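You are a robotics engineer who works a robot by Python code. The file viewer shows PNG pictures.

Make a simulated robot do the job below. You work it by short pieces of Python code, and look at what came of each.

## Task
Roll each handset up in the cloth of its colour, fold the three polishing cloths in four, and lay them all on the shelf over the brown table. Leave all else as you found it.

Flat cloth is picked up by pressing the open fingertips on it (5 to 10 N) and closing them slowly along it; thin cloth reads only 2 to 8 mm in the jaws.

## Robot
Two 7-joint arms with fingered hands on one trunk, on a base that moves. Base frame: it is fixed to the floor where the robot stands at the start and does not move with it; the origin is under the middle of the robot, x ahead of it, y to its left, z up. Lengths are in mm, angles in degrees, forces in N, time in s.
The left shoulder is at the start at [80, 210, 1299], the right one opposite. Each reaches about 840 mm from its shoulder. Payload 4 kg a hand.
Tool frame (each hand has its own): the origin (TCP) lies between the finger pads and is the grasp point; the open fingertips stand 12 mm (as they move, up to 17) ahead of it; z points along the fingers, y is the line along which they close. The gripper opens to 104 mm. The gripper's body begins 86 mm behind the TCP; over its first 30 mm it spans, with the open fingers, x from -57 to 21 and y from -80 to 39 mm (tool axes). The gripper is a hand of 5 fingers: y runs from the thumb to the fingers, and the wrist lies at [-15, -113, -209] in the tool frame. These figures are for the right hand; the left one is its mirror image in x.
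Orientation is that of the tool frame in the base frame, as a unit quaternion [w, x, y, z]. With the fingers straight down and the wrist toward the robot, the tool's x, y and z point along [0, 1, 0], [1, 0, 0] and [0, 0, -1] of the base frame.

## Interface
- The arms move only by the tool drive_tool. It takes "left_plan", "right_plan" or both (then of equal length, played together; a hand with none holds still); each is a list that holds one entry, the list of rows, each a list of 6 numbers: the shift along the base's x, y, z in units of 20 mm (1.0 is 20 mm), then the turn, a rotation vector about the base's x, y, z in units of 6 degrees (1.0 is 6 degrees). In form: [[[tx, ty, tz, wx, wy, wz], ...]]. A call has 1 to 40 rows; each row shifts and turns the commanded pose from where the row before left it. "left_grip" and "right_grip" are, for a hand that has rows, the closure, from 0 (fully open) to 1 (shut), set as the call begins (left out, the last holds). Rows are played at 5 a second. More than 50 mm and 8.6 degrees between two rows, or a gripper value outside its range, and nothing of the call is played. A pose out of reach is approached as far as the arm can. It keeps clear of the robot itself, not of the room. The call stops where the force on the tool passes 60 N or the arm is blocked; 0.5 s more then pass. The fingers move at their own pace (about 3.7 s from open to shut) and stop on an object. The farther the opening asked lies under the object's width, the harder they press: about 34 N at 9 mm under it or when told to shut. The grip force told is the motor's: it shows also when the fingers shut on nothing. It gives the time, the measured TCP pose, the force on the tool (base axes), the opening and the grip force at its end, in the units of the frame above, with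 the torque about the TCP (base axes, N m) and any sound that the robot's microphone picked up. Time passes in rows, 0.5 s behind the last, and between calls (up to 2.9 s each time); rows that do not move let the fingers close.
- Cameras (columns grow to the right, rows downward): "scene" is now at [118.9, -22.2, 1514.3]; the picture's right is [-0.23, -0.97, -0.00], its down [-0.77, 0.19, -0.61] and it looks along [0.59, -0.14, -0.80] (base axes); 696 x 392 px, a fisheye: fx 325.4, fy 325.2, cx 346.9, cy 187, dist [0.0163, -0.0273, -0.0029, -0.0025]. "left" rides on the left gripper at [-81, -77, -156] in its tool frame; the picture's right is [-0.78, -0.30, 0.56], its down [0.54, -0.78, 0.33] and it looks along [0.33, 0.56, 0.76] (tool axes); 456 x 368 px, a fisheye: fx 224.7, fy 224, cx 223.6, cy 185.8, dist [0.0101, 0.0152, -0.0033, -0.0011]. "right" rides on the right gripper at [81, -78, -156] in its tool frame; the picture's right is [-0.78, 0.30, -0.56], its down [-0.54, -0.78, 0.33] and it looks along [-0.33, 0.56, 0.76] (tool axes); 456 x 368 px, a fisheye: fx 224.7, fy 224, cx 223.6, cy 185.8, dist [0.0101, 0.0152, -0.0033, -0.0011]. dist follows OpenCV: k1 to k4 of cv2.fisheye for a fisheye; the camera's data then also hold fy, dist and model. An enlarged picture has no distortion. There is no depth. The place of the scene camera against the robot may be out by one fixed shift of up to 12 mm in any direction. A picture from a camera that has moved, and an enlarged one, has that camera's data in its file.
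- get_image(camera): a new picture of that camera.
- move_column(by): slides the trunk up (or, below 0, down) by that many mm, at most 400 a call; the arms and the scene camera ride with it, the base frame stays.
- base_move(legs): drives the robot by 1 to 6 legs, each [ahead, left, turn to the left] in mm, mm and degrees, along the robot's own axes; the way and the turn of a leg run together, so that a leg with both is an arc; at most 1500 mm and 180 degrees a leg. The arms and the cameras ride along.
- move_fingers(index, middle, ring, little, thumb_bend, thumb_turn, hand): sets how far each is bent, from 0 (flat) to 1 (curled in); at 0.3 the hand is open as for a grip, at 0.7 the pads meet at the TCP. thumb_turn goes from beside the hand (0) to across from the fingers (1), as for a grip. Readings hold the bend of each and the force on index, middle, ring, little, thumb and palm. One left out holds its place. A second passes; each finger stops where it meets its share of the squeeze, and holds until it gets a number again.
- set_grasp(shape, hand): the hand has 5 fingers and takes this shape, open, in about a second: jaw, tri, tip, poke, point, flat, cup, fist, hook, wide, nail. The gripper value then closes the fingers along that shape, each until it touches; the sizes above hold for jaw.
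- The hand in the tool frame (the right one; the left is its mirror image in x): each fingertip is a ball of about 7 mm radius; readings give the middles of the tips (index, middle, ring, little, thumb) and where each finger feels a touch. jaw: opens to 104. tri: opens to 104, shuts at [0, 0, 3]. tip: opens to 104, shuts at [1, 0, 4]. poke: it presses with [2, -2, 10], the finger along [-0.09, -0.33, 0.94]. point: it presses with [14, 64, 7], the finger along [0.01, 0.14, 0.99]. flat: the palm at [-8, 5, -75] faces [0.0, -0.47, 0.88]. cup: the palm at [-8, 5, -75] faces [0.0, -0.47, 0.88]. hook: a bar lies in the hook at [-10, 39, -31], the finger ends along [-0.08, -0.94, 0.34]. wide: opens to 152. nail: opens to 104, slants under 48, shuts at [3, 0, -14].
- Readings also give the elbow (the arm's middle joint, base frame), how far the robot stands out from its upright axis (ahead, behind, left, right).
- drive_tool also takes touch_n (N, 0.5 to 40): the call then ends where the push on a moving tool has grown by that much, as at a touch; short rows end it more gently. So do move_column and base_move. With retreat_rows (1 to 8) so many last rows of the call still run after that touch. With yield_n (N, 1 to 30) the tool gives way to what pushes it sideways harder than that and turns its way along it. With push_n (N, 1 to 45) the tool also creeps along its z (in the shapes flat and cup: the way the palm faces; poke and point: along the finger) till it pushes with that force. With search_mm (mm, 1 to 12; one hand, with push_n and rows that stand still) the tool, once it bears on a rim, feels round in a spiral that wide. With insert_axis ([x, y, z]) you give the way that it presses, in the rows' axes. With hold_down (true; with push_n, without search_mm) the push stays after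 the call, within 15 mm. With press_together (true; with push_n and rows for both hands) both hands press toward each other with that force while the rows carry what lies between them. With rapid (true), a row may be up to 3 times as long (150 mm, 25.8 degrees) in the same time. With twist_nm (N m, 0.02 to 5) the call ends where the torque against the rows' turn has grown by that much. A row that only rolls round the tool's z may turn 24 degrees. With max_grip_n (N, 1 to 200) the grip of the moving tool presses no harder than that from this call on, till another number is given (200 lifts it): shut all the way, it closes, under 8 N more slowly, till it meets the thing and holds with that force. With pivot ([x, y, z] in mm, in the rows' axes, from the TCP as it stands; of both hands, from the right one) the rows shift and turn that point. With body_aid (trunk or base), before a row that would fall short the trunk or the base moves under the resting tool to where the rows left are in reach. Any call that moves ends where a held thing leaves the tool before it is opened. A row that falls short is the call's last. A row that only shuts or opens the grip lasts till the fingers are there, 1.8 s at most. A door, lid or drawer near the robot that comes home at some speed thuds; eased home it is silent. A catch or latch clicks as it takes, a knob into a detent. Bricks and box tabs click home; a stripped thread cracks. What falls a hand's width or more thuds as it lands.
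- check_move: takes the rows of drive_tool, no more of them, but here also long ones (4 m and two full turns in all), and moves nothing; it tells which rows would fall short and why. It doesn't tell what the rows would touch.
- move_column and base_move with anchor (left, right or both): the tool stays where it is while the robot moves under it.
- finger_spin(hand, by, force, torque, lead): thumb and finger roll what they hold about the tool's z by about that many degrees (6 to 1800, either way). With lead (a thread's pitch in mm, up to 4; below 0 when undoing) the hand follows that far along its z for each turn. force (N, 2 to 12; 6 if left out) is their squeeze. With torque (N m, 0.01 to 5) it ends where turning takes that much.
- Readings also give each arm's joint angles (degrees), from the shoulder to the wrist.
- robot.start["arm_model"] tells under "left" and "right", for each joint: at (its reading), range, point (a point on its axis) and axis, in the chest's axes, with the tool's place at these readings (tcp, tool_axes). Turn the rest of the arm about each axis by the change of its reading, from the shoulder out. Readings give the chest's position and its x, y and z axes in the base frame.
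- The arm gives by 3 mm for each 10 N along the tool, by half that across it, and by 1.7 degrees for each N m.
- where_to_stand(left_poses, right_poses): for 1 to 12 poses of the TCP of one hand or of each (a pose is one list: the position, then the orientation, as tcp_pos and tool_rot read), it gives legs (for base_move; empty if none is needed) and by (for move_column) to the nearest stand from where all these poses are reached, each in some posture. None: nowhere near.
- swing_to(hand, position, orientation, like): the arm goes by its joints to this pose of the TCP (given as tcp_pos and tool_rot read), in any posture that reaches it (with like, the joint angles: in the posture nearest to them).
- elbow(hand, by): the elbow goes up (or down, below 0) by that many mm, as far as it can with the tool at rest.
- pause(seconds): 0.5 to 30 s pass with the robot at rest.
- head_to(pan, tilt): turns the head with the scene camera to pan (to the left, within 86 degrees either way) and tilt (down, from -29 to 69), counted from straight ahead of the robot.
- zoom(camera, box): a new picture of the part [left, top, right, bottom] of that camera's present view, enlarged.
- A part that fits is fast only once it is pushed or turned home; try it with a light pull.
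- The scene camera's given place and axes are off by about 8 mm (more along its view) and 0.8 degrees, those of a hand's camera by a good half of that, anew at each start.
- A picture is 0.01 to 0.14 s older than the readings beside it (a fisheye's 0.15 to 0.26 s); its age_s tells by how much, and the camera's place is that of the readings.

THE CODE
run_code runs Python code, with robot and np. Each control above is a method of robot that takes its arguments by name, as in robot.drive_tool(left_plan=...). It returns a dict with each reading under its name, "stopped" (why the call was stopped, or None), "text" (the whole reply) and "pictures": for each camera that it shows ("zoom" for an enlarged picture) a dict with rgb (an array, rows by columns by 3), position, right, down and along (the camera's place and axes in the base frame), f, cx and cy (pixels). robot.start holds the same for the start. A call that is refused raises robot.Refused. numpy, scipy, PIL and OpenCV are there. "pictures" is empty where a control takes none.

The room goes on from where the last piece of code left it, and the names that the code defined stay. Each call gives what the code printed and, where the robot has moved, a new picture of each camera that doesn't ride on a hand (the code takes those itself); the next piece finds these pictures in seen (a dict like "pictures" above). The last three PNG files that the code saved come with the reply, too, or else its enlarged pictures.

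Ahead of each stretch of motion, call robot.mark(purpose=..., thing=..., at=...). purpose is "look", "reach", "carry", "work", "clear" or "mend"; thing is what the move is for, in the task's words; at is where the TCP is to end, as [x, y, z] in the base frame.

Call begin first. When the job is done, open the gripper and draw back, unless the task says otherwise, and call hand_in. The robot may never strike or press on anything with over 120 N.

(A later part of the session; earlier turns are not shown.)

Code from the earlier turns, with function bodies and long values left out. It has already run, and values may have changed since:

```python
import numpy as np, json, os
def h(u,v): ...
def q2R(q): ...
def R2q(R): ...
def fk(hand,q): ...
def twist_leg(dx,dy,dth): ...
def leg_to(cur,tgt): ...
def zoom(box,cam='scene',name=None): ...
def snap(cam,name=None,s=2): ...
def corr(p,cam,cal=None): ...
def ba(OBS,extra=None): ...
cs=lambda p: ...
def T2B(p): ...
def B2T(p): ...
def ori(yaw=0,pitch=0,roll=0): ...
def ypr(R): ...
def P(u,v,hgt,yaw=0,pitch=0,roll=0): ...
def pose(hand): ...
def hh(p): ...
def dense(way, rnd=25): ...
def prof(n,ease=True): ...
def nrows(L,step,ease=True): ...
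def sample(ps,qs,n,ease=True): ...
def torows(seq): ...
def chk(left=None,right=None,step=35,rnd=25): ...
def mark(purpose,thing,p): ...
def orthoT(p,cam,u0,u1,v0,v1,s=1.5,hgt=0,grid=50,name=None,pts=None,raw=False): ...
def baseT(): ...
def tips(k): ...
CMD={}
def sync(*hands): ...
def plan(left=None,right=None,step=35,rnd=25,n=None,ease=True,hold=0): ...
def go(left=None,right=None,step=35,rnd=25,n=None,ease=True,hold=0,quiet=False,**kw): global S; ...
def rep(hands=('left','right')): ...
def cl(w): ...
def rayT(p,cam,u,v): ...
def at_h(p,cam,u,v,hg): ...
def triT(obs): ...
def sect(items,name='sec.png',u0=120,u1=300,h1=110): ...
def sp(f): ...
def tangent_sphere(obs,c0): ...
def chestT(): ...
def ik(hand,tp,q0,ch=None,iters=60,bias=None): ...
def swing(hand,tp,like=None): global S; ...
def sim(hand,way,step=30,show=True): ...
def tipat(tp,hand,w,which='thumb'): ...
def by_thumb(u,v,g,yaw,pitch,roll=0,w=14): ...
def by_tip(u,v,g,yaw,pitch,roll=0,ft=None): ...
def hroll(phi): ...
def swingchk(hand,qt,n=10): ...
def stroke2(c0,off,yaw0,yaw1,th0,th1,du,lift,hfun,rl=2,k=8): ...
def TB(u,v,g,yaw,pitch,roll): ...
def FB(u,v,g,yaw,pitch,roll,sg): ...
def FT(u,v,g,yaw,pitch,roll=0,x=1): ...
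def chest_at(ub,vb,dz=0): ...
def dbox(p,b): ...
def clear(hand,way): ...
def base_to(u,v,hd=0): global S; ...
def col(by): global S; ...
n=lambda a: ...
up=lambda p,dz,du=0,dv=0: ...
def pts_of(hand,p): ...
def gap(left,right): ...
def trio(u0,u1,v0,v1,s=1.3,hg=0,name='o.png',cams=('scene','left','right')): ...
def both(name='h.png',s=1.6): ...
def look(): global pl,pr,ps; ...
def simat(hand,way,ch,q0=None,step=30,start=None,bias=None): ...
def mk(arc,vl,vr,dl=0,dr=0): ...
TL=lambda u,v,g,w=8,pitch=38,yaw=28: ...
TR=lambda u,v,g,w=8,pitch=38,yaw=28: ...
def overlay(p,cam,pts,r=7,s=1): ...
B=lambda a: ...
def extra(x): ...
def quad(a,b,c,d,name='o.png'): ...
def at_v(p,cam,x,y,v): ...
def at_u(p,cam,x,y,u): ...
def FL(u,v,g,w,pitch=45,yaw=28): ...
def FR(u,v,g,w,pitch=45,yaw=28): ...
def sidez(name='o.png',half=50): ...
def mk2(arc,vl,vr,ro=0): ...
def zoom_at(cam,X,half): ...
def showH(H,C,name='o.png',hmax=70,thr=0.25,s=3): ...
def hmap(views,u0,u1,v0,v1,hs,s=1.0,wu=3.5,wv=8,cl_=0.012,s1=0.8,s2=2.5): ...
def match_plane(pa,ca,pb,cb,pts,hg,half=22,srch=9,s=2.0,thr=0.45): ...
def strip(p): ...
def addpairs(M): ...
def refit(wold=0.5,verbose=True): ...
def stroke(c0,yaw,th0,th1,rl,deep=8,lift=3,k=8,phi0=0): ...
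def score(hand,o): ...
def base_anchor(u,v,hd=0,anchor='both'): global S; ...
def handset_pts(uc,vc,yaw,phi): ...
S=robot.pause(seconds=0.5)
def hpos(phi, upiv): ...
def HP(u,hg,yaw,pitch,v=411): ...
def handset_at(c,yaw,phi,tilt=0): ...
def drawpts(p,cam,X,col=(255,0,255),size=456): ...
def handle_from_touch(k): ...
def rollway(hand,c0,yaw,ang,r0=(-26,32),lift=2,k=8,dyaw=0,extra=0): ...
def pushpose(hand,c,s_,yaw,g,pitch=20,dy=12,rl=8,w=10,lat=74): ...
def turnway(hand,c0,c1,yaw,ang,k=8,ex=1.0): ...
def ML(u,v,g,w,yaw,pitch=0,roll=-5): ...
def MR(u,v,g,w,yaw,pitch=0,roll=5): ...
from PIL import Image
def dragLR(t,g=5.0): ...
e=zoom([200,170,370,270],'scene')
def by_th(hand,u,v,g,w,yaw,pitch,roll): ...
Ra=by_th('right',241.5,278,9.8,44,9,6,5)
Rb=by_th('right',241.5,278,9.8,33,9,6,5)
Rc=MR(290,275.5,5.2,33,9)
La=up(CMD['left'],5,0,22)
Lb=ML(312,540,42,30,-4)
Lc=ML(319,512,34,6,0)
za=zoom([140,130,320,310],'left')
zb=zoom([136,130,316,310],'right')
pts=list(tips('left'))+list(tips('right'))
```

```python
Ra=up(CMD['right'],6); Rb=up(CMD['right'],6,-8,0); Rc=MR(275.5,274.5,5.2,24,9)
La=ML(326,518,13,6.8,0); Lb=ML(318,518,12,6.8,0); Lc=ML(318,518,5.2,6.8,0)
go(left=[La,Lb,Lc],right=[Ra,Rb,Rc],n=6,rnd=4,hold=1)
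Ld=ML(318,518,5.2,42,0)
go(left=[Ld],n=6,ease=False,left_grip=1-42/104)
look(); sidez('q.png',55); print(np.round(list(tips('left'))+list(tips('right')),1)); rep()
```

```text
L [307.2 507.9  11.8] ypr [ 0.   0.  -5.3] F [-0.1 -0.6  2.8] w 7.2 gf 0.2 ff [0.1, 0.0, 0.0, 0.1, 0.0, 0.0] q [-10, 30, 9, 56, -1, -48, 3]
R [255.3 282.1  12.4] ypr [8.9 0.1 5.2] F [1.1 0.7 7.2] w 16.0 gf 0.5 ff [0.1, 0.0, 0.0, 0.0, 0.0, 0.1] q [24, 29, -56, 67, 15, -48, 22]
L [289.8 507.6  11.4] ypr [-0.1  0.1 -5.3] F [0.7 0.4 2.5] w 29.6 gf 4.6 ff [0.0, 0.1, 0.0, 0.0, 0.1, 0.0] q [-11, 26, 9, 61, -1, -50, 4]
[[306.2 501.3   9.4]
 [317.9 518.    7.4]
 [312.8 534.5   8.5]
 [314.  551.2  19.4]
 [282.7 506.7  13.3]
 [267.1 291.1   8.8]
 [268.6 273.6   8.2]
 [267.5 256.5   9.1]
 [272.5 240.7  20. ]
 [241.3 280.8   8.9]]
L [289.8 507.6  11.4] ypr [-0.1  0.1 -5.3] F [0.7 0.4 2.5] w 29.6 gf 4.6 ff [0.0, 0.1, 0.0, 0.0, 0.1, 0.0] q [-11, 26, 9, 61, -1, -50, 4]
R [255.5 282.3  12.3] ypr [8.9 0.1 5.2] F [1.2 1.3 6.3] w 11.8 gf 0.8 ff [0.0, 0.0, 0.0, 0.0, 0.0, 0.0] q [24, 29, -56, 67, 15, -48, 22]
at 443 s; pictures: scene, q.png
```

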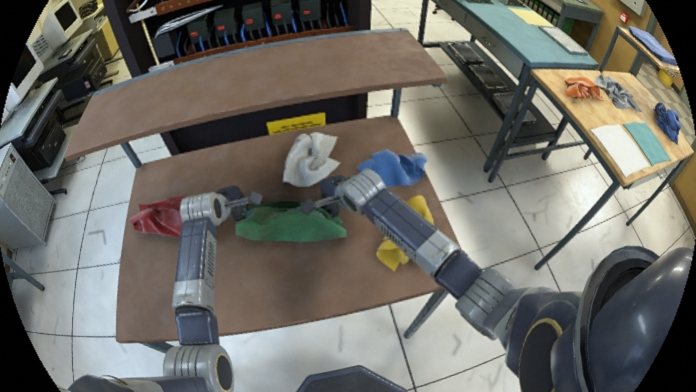

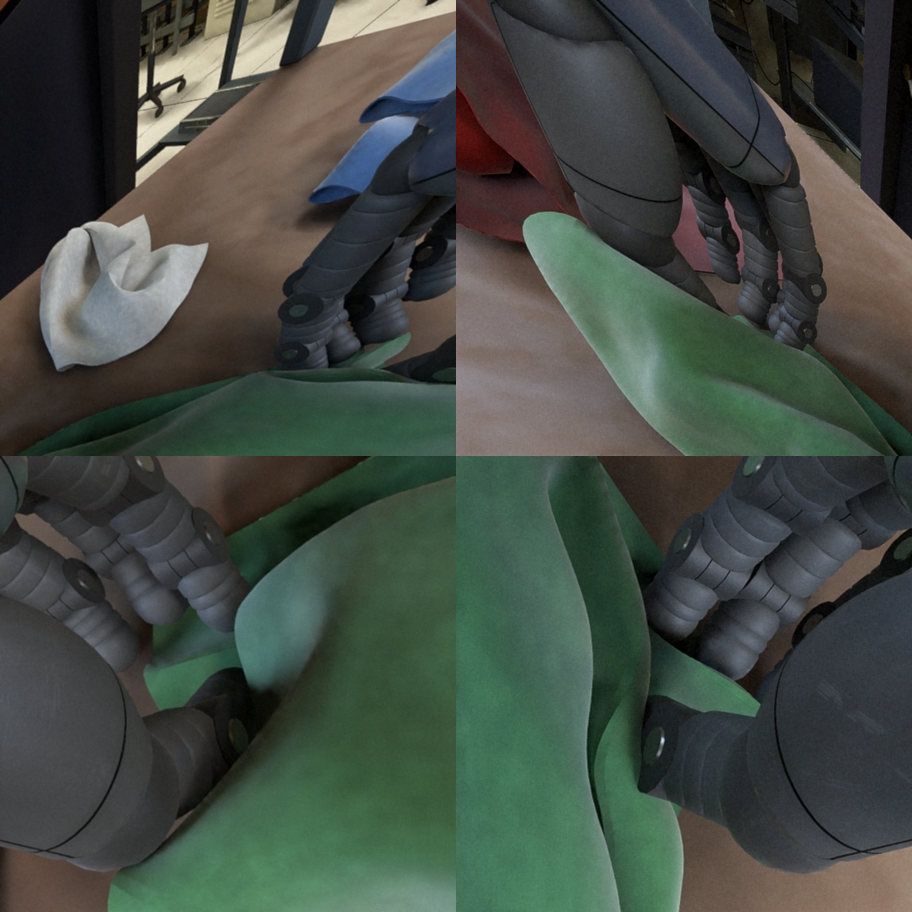

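```python
print(S['text'])
```

```text
t: 442.8
left_tcp_pos: [996.2, -208.8, 832.4]
left_tool_rot: [0.0, 0.999, -0.028, -0.046]
left_wrist_force: [0.4, -0.7, 2.5]
left_ft_torque: [-0.28, 0.1, -0.11]
left_grip_width: 29.6
left_finger_force: 4.6
left_shape: jaw
left_bend: [0.65, 0.55, 0.58, 0.59, 0.65, 1.0]
left_finger forces: [0.0, 0.1, 0.0, 0.0, 0.1, 0.0]
left_fingertips: [[-6.1, 16.4, 2.6], [10.8, 28.1, 3.1], [27.1, 23.0, 0.5], [42.7, 24.2, -11.9], [-1.1, -7.1, -1.8]]
left_joint angles: [-10.7, 26.2, 8.7, 61.0, -0.7, -49.5, 3.7]
left_elbow: [1069.0, 204.0, 1037.0]
right_tcp_pos: [773.1, -162.4, 833.3]
right_tool_rot: [-0.001, 0.998, 0.051, 0.045]
right_wrist_force: [1.2, -1.3, 6.3]
right_ft_torque: [0.41, 0.33, 0.13]
right_grip_width: 11.8
right_finger_force: 0.8
right_shape: jaw
right_bend: [0.66, 0.67, 0.7, 0.7, 0.66, 1.0]
right_finger forces: [0.0, 0.0, 0.0, 0.0, 0.0, 0.0]
right_fingertips: [[6.5, 12.8, 4.1], [-11.0, 11.6, 3.2], [-27.6, 7.8, 0.7], [-42.9, 10.3, -11.6], [0.4, -14.3, 3.4]]
right_joint angles: [23.7, 29.3, -55.8, 67.3, 15.4, -48.4, 22.5]
right_elbow: [603.0, 223.0, 1048.0]
left joints allow a turn about the tool's z of: [80.0, -90.0]
trunk travel left (down, up): [-689.0, 151.0]
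robot x, y, heading: [893.3, 406.9, -93.2]
stands out: [670.0, 270.0, 280.0, 350.0]
chest position: [893.4, 403.3, 1314.6]
chest axes: [[-0.0558, -0.9984, -0.0022], [0.9984, -0.0558, 0.0001], [-0.0003, -0.0022, 1.0]]
head pan, tilt: [-13.6, 52.6]
at 443 s; pictures: none, as the robot has not moved
```

```python
za=zoom([190,185,260,255],'left'); zb=zoom([196,185,266,255],'right')
Image.fromarray(np.hstack([za['rgb'],zb['rgb']])).resize((1500,750),Image.LANCZOS).save('q.png'); both()
e=zoom([200,170,370,270],'scene'); Image.fromarray(e['rgb']).save('e.png')
```

```text
at 443 s; pictures: q.png, h.png, e.png
```

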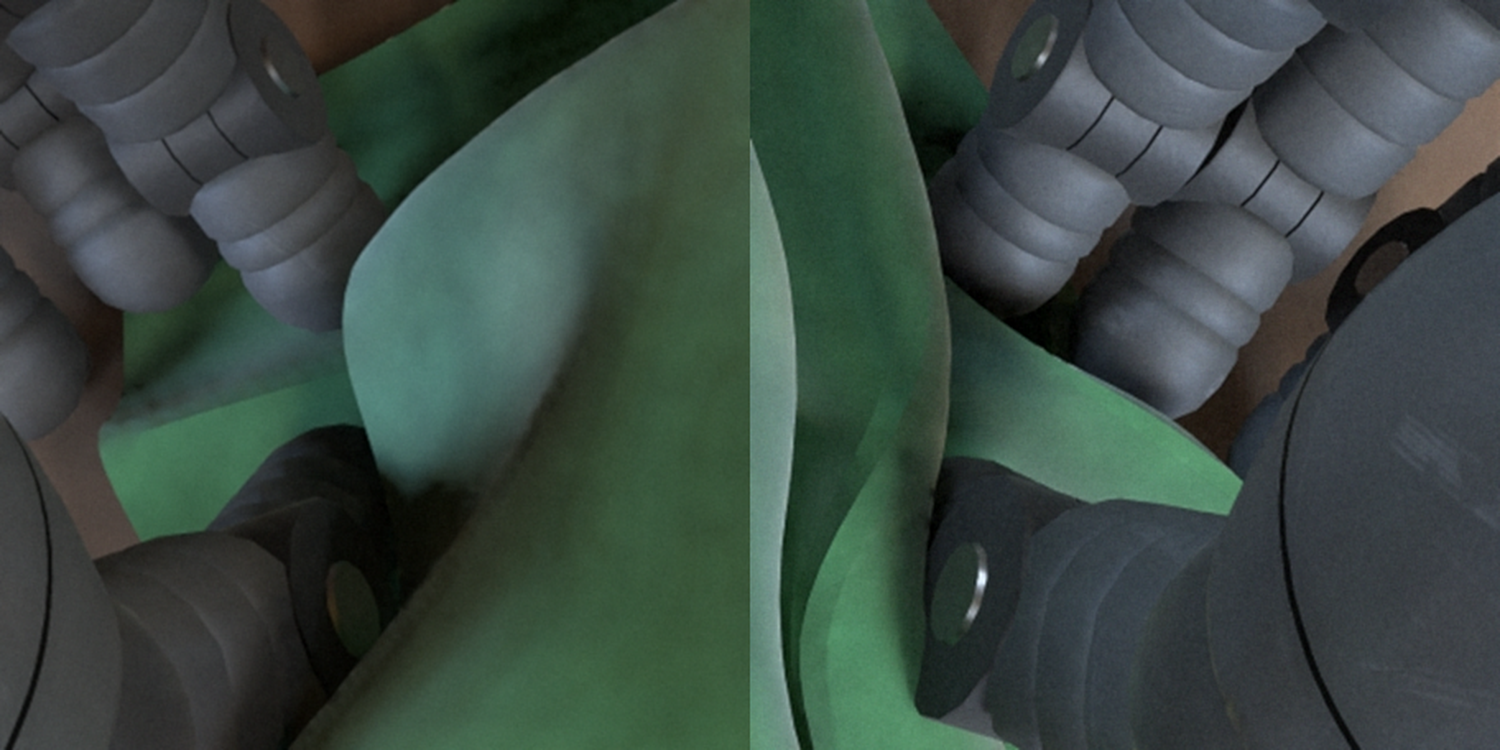

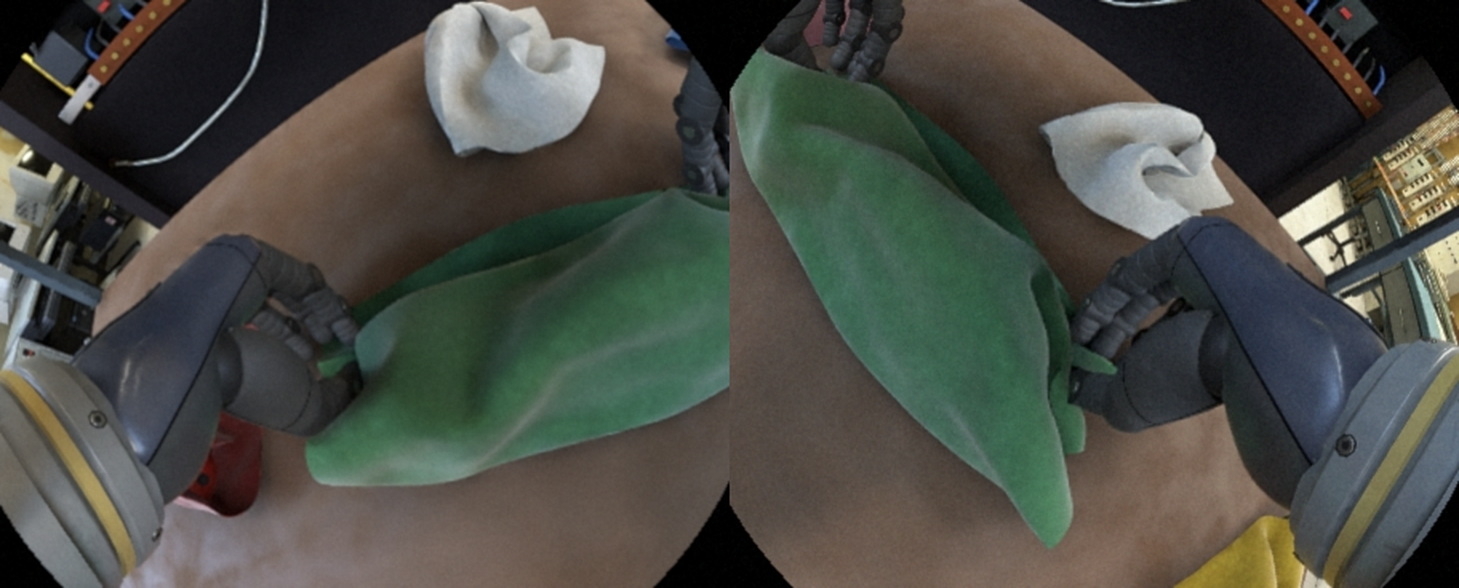

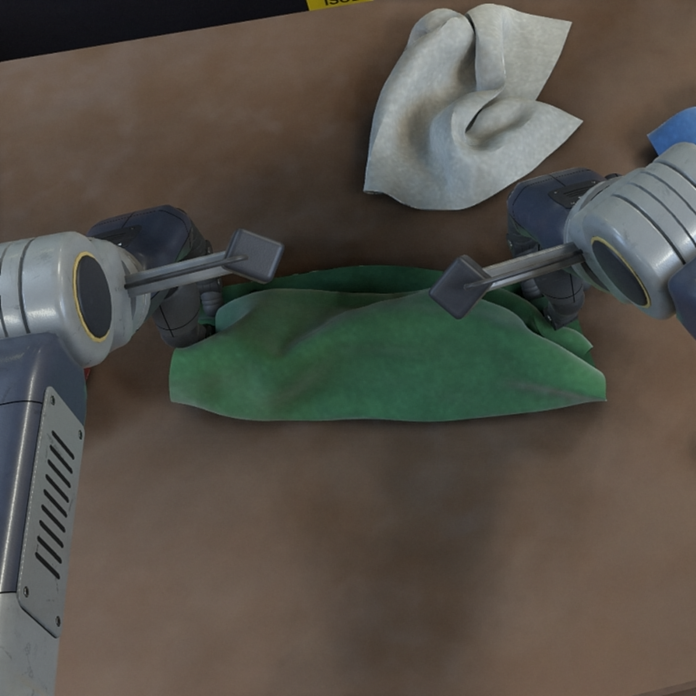

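```python
go(left=[up(CMD['left'],-1.2,3,1)],right=[CMD['right']],n=1,hold=8,left_grip=1,right_grip=1,max_grip_n=16)
look(); sidez('q.png',45); print(S['left_fingertips'],S['right_fingertips'])
```

```text
L [291.8 508.3  10.1] ypr [-0.1 -0.1 -5.3] F [ 0.9 -0.9  2. ] w 13.3 gf 16.1 ff [0.0, 0.1, 0.6, 0.2, 0.0, 0.1] q [-10, 27, 9, 60, -1, -49, 4]
R [254.7 282.5  11.4] ypr [8.9 0.  5.2] F [0.4 0.5 4.4] w 6.5 gf 15.7 ff [0.0, 0.0, 0.1, 0.0, 0.0, 0.0] q [24, 29, -56, 67, 16, -48, 22]
[[-5.9, 10.6, 3.0], [10.5, 14.8, 1.8], [27.7, 13.0, -0.7], [43.1, 13.5, -12.1], [-0.5, 4.3, -2.2]] [[6.4, 8.9, 2.6], [-11.3, 6.9, 1.9], [-27.6, 5.2, 0.4], [-43.1, 6.7, -12.3], [-0.3, -3.2, 0.1]]
at 445 s; pictures: scene, q.png
```

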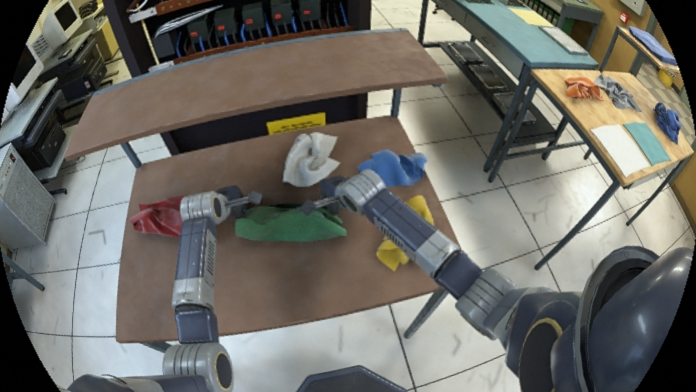

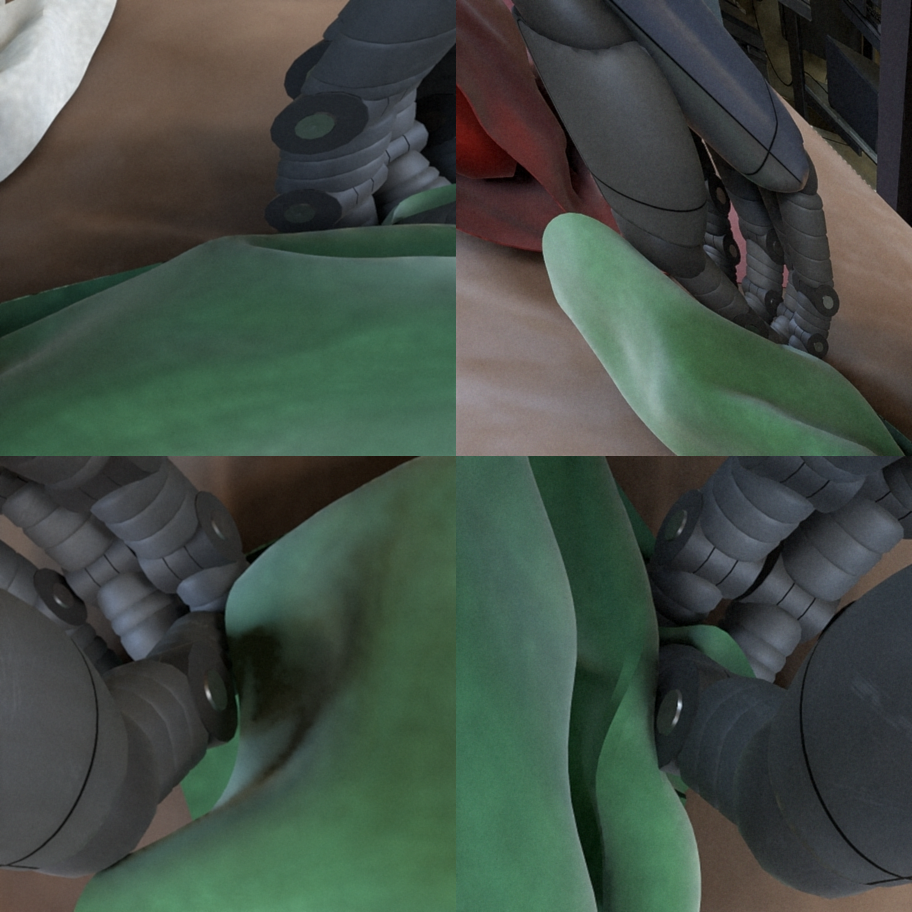

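```python
go(left=[up(CMD['left'],30,3,0)],right=[up(CMD['right'],30,12,0)],step=12)
look(); sidez('q.png',55); both(); print(S['left_fingertips'],S['right_fingertips'])
```

```text
STOPPED: stopped in row 4 (left hand): the held thing left the tool; the commanded pose is now the measured one
L [294.6 509.   34.2] ypr [-0.  -0.2 -5.3] F [ 1.3 -0.1 -0.5] w 3.4 gf 0.1 ff [0.1, 0.0, 0.0, 0.0, 0.0, 0.0] q [-10, 28, 9, 64, -1, -54, 4]
R [265.1 282.1  35.9] ypr [8.9 0.  5.2] F [ 0.3 -0.2 -1.4] w 6.1 gf 15.8 ff [0.0, 0.1, 0.1, 0.1, 0.0, 0.0] q [24, 32, -56, 69, 18, -52, 23]
['stopped in row 4 (left hand): the held thing left the tool; the commanded pose is now the measured one']
[[-6.3, 9.2, 3.4], [11.2, 15.0, 4.6], [27.2, 7.6, 0.0], [42.6, 7.9, -12.4], [-0.2, -5.5, 3.2]] [[6.4, 8.9, 2.6], [-11.3, 6.9, 1.9], [-27.6, 5.2, 0.4], [-43.1, 6.7, -12.3], [-0.3, -3.2, 0.1]]
at 446 s; pictures: scene, q.png, h.png
```

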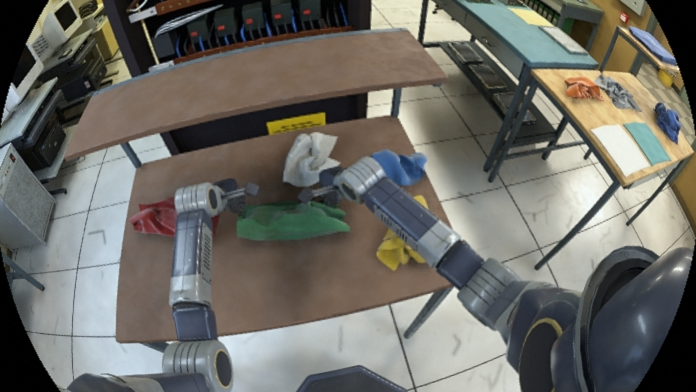

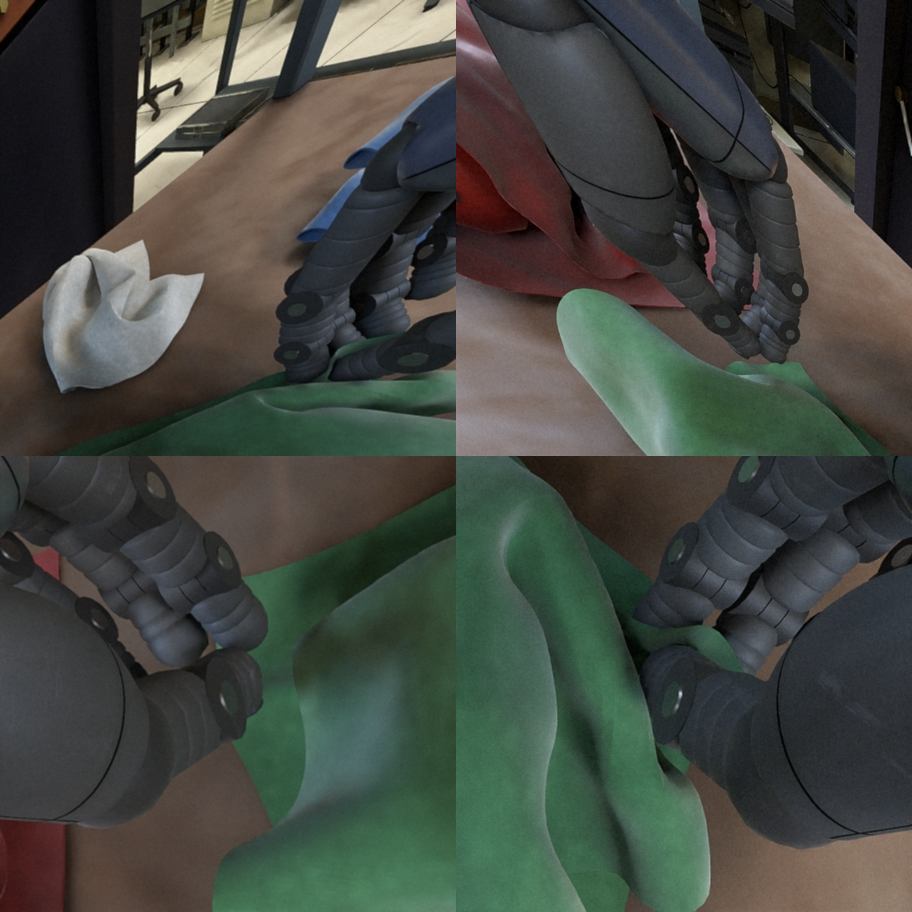

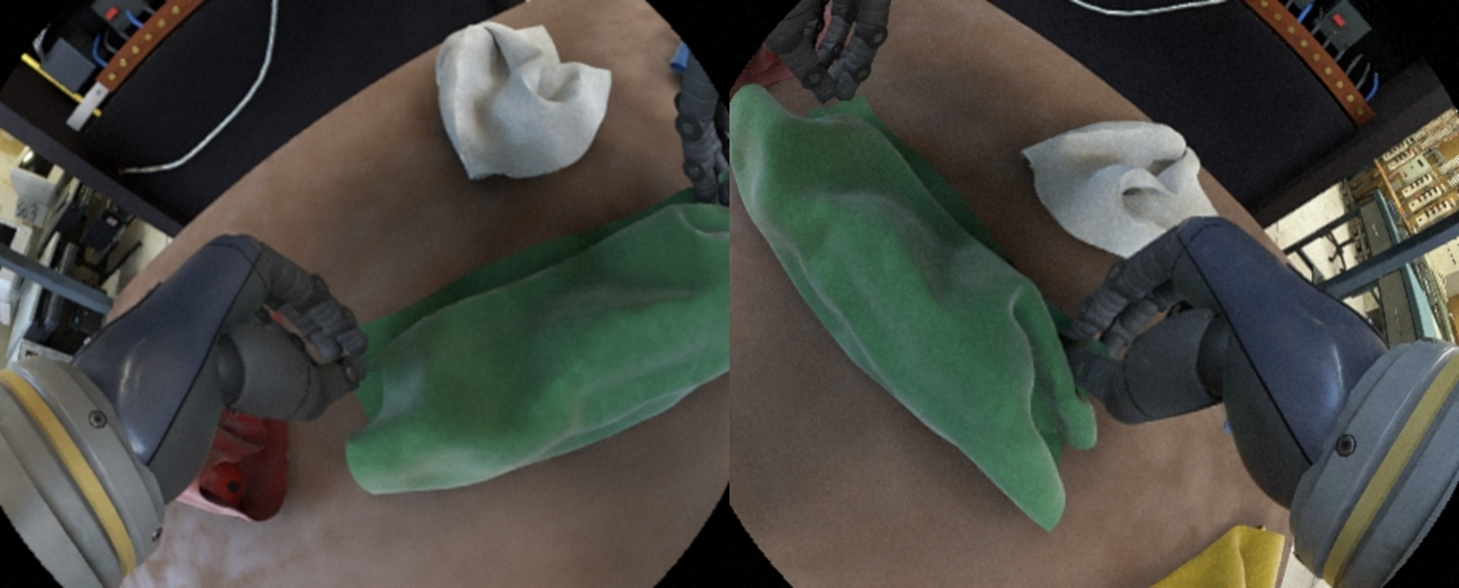

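```python
Rn=P(283,305,115,9,0,5); Ln=P(290,535,85,-8,0,-5)
mark('mend','green cloth',Rn)
go(left=[up(CMD['left'],25,0,10),Ln],right=[P(278,290,75,9,0,5),Rn],step=14,left_grip=0.55)
look(); both(); trio(130,370,220,600,s=1.4)
```

```text
L [290.1 535.   84.8] ypr [-8.2 -0.3 -5.3] F [ 0.1 -0.2 -1.5] w 44.5 gf 0.1 ff [0.1, 0.0, 0.0, 0.1, 0.1, 0.1] q [-5, 29, 9, 71, 8, -65, -11]
R [283.2 305.4 115.5] ypr [ 9.  -0.1  5.2] F [-0.2  1.1 -1.8] w 6.1 gf 15.9 ff [0.0, 0.0, 0.0, 0.0, 0.0, 0.1] q [18, 40, -53, 74, 20, -64, 27]
at 448 s; pictures: scene, h.png, o.png
```

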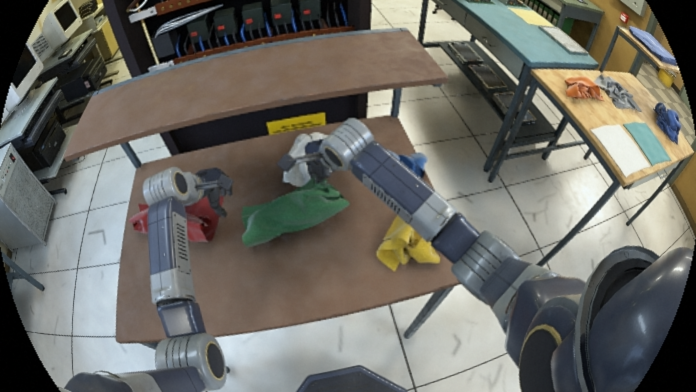

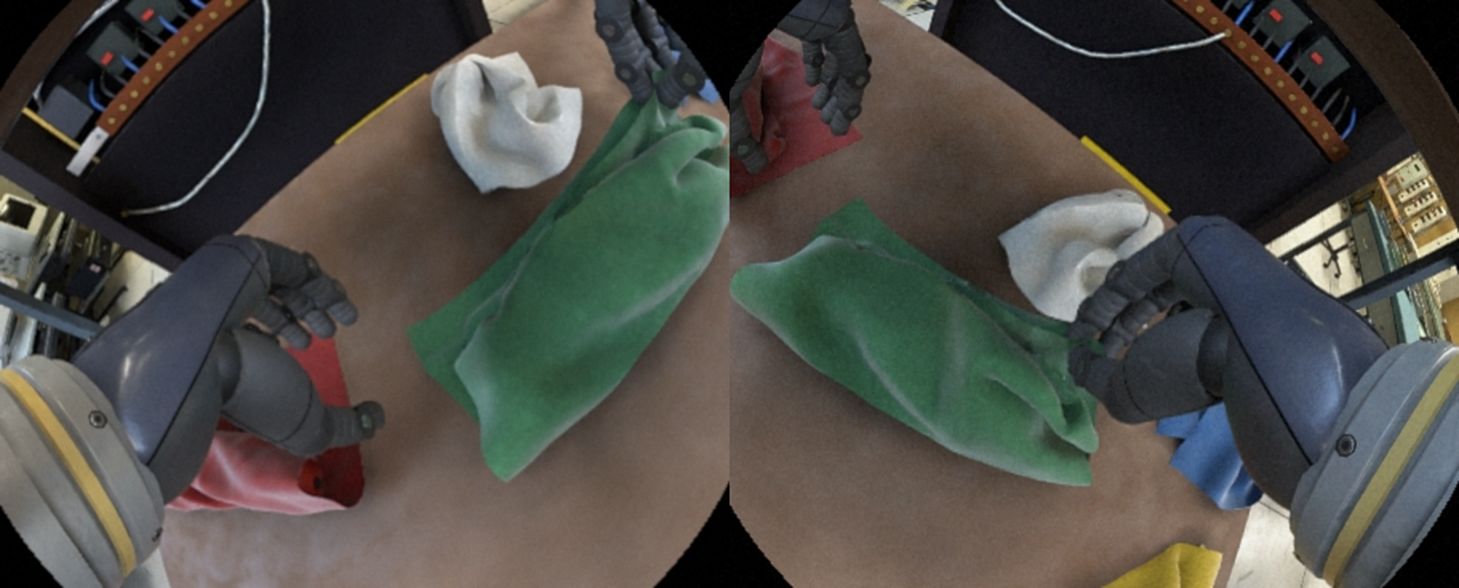

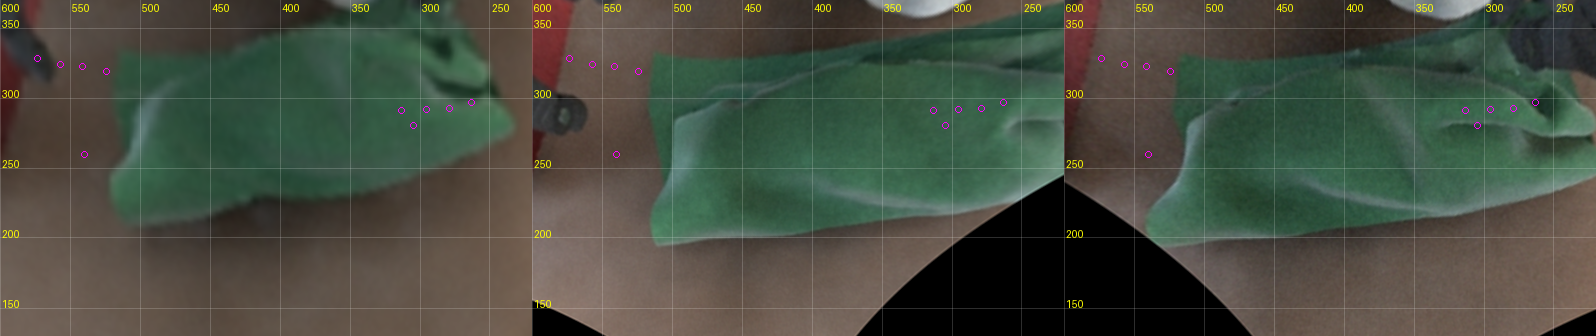

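```python
Rn=P(262,312,170,9,8,5)
go(right=[Rn],step=12)
look(); both(); trio(130,370,220,600,s=1.4)
```

```text
R [261.6 312.5 170.5] ypr [9.  7.6 4.9] F [0.5 0.5 1. ] w 6.1 gf 15.7 ff [0.0, 0.0, 0.1, 0.0, 0.0, 0.0] q [22, 37, -55, 89, 14, -68, 30]
at 450 s; pictures: scene, h.png, o.png
```

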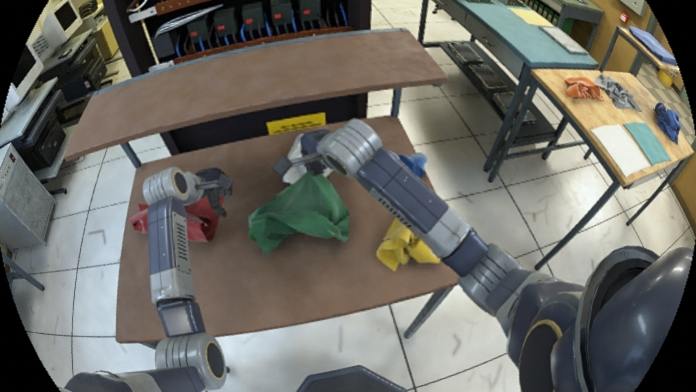

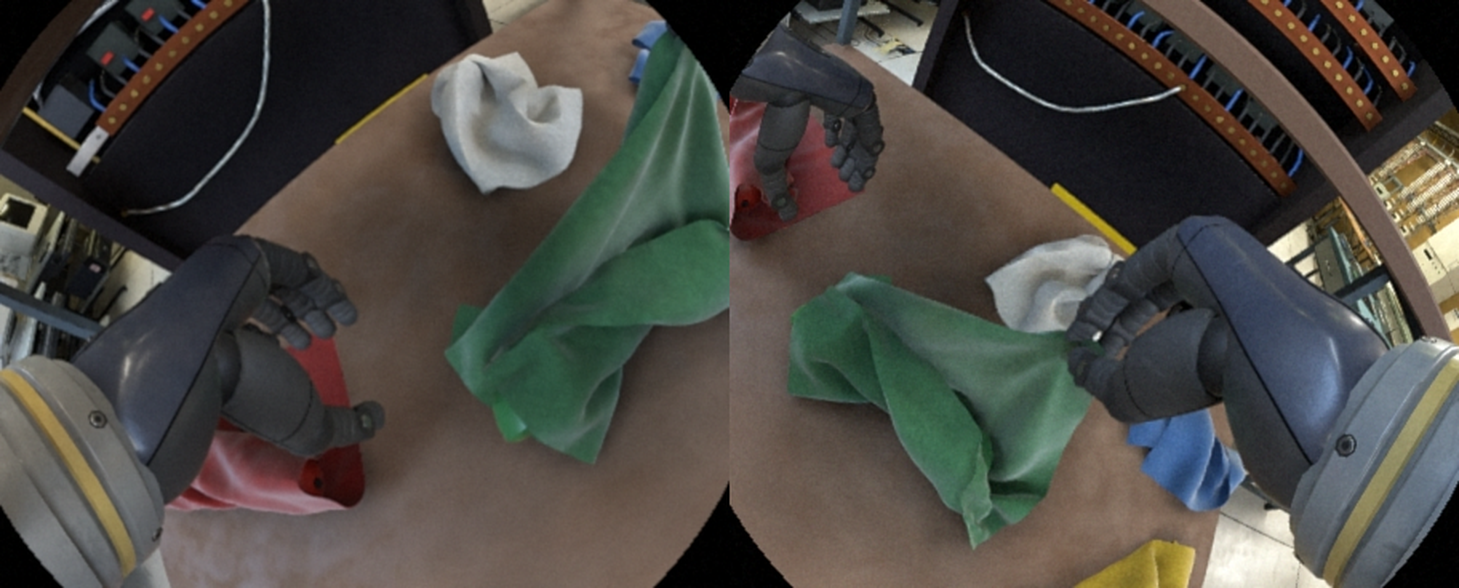

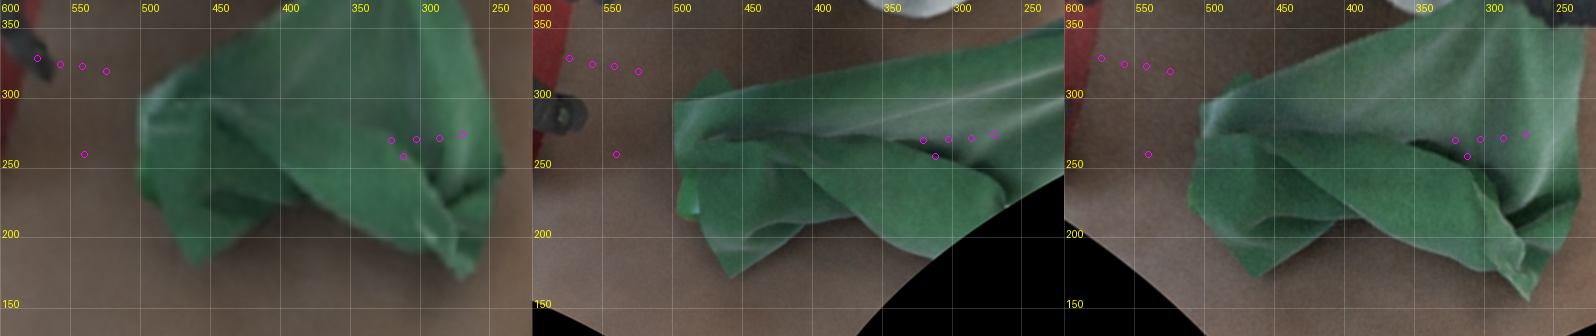

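```python
za=zoom([255,160,395,300],'left'); zb=zoom([20,140,160,280],'right')
Image.fromarray(np.hstack([za['rgb'],zb['rgb']])).resize((1500,750),Image.LANCZOS).save('q.png')
e=zoom([235,160,365,270],'scene'); Image.fromarray(e['rgb']).save('e.png')
```

```text
at 450 s; pictures: q.png, e.png
```

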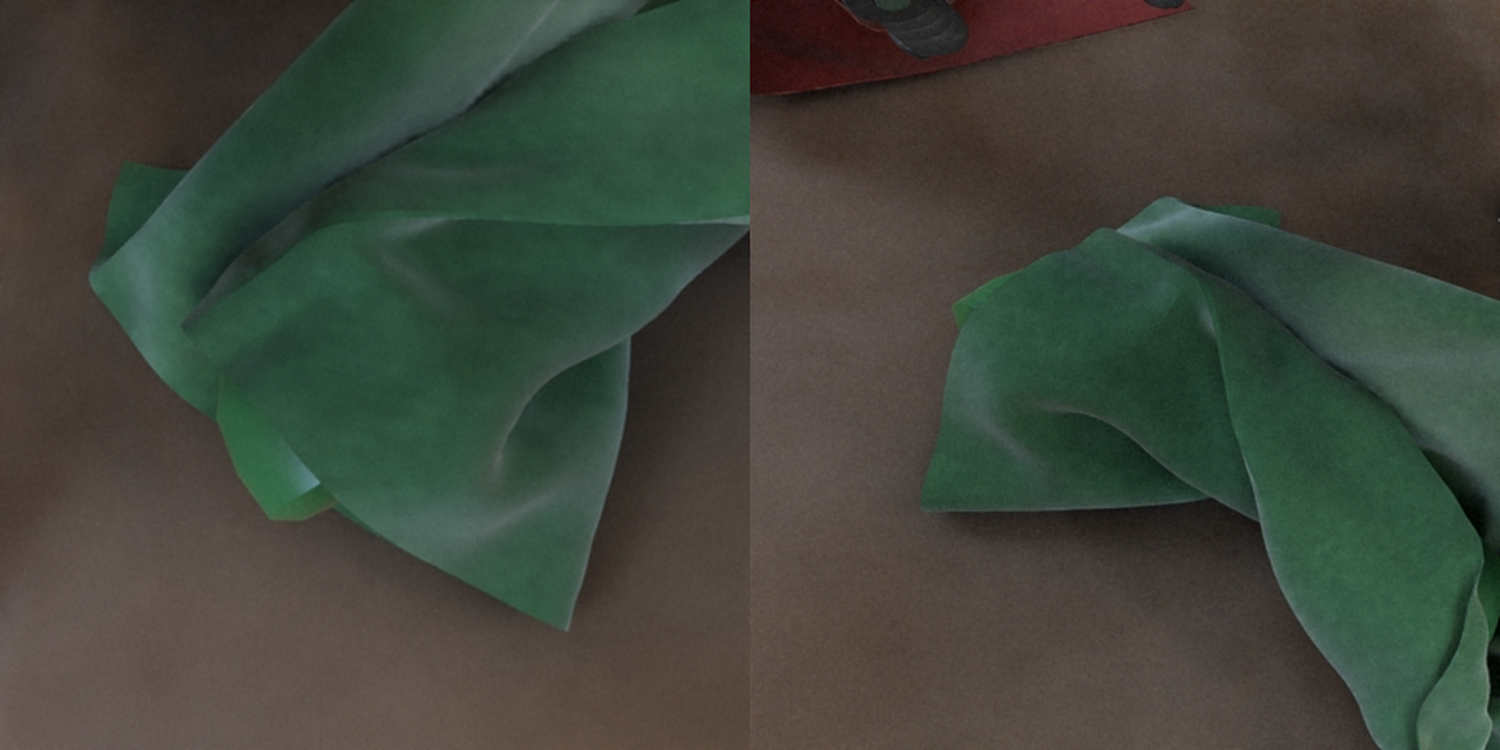

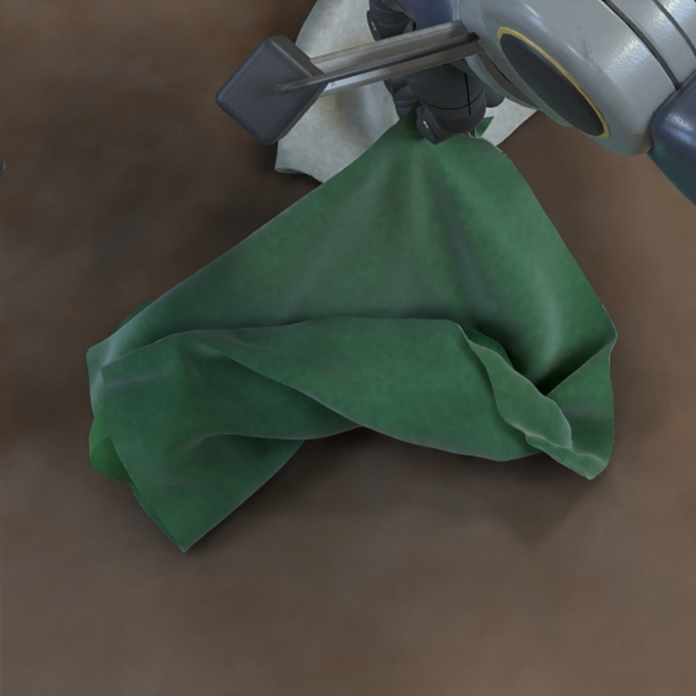

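```python
Rn=P(275,318,270,9,30,5)
clear('right',[Rn]); print(sim('right',[Rn],show=False)[-1].round())
go(right=[Rn],step=12)
look(); both(); e=zoom([225,130,375,280],'scene'); Image.fromarray(e['rgb']).save('e.png')
```

```text
right clear (shelf, table): {'wrist': (156, 304), 'cam': (159, 296), 'neck': (118, 269), 'back': (48, 217), 'fing': (23, 186)}
[ 26.  33. -55. 102.   1. -57.  33.   0.]
R [275.3 318.8 270.7] ypr [ 8.9 29.9  5.1] F [ 1.5 -2.  -1.3] w 6.1 gf 16.4 ff [0.0, 0.0, 0.1, 0.0, 0.0, 0.0] q [26, 33, -55, 102, 0, -58, 33]
at 454 s; pictures: scene, h.png, e.png
```

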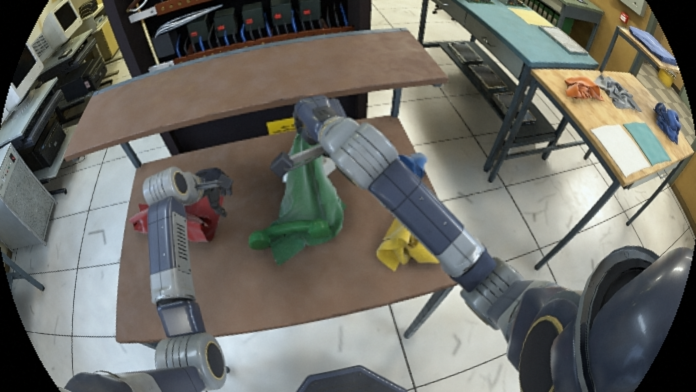

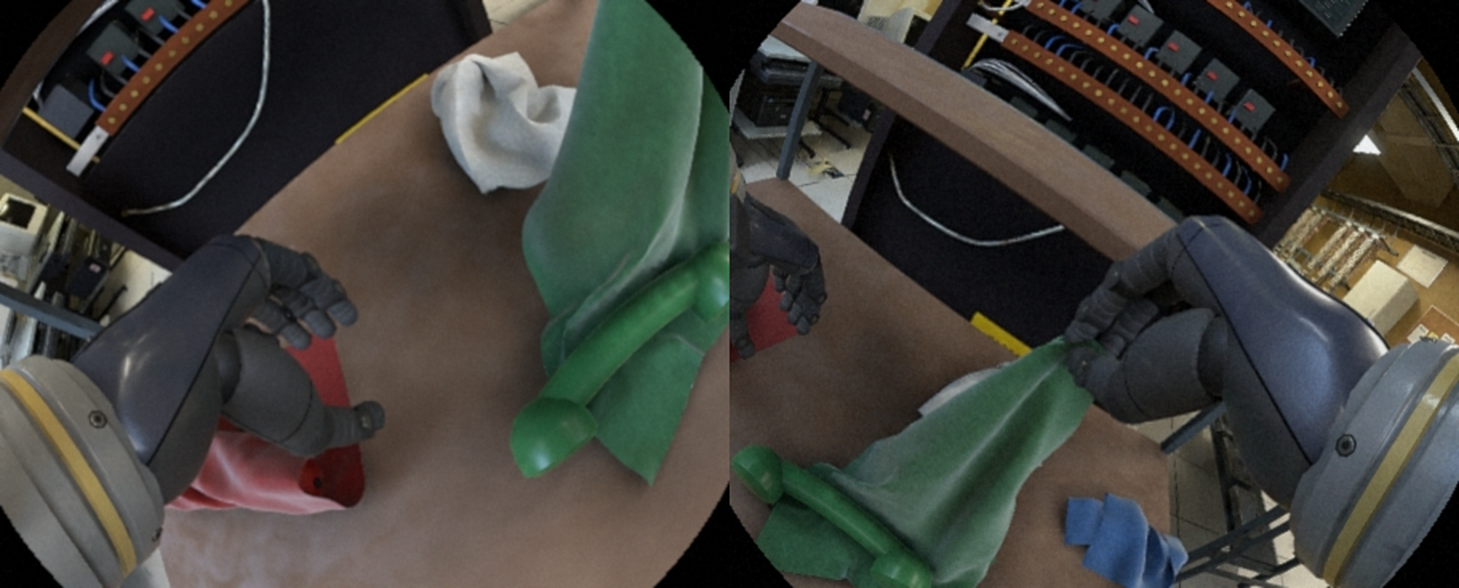

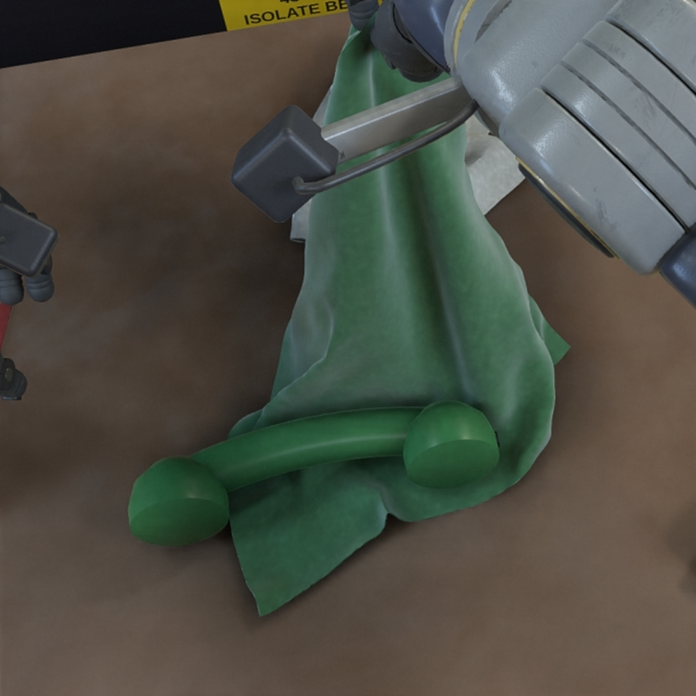

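```python
Rn=P(255,318,345,9,48,5)
clear('right',[Rn]); print(sim('right',[Rn],show=False)[-1].round())
go(right=[Rn],step=12)
look(); both(); e=zoom([225,130,375,280],'scene'); Image.fromarray(e['rgb']).save('e.png')
```

```text
right clear (shelf, table): {'wrist': (210, 338), 'cam': (200, 348), 'neck': (155, 326), 'back': (61, 309), 'fing': (23, 295)}
[ 29.  25. -57. 113. -13. -46.  34.   0.]
R [255.2 319.  345.9] ypr [ 8.9 47.9  5.1] F [ 1.2  0.1 -0.8] w 6.1 gf 15.7 ff [0.0, 0.0, 0.1, 0.0, 0.1, 0.1] q [29, 25, -57, 113, -13, -47, 35]
at 458 s; pictures: scene, h.png, e.png
```

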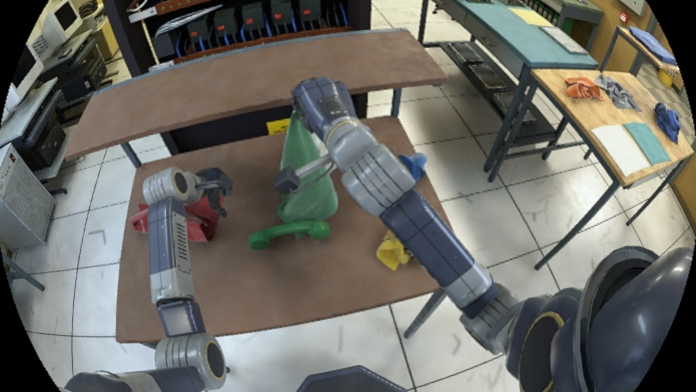

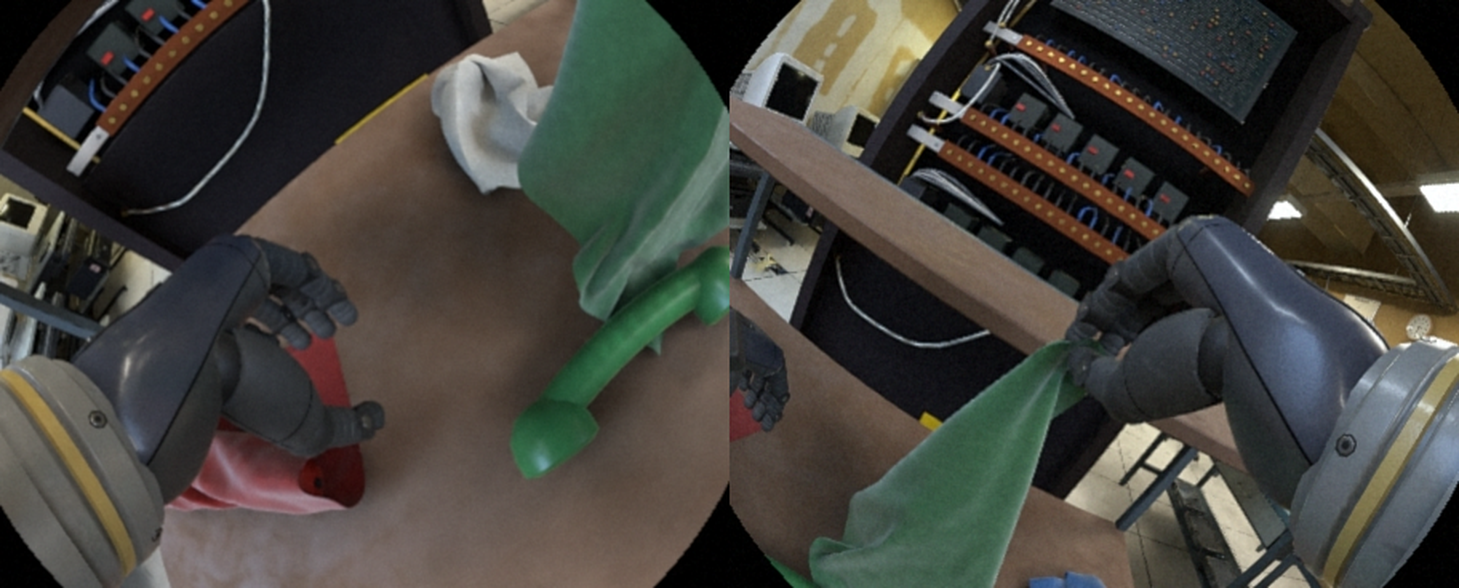

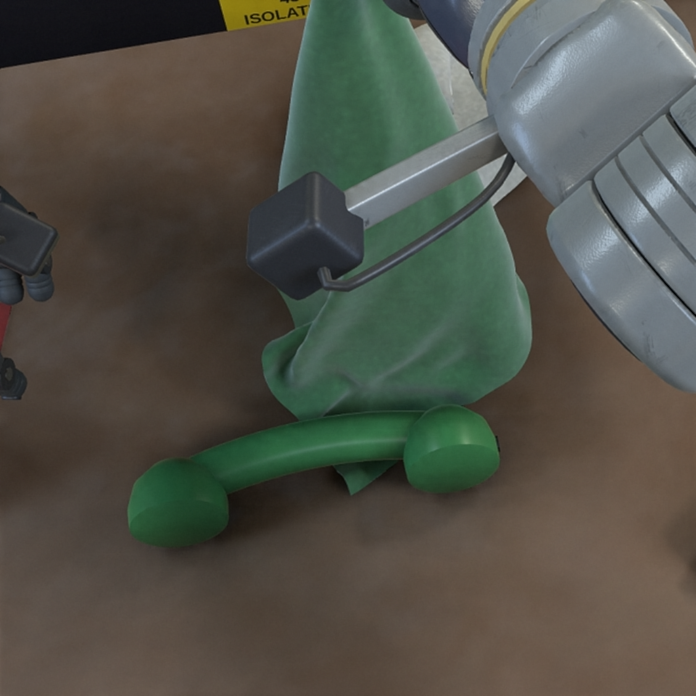

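```python
zl=zoom([305,130,456,310],'left')
print(at_h(e,'scene',178,500,26),at_h(e,'scene',452,448,26))
best=None
def show_hs(c,yaw,phi):
    X=handset_at(np.array(c,float),yaw,phi)
    A=drawpts(e,'scene',X,size=696); Bm=drawpts(zl,'left',X,size=696)
    W=Image.new('RGB',(1392,max(A.height,Bm.height))); W.paste(A,(0,0)); W.paste(Bm,(696,0)); W.save('o.png')
a=at_h(e,'scene',178,500,26); b=at_h(e,'scene',452,448,26); c=(a+b)/2
yaw=np.degrees(np.arctan2(b[0]-a[0],a[1]-b[1])); print(c,yaw,np.linalg.norm(a-b))
show_hs([c[0]+18,c[1],20],yaw,105)
```

```text
[205.7 470.9  26. ] [202.8 322.2  26. ]
[204.2 396.5  26. ] -1.1022156289464855 148.76677495437224
at 460 s; pictures: o.png
```

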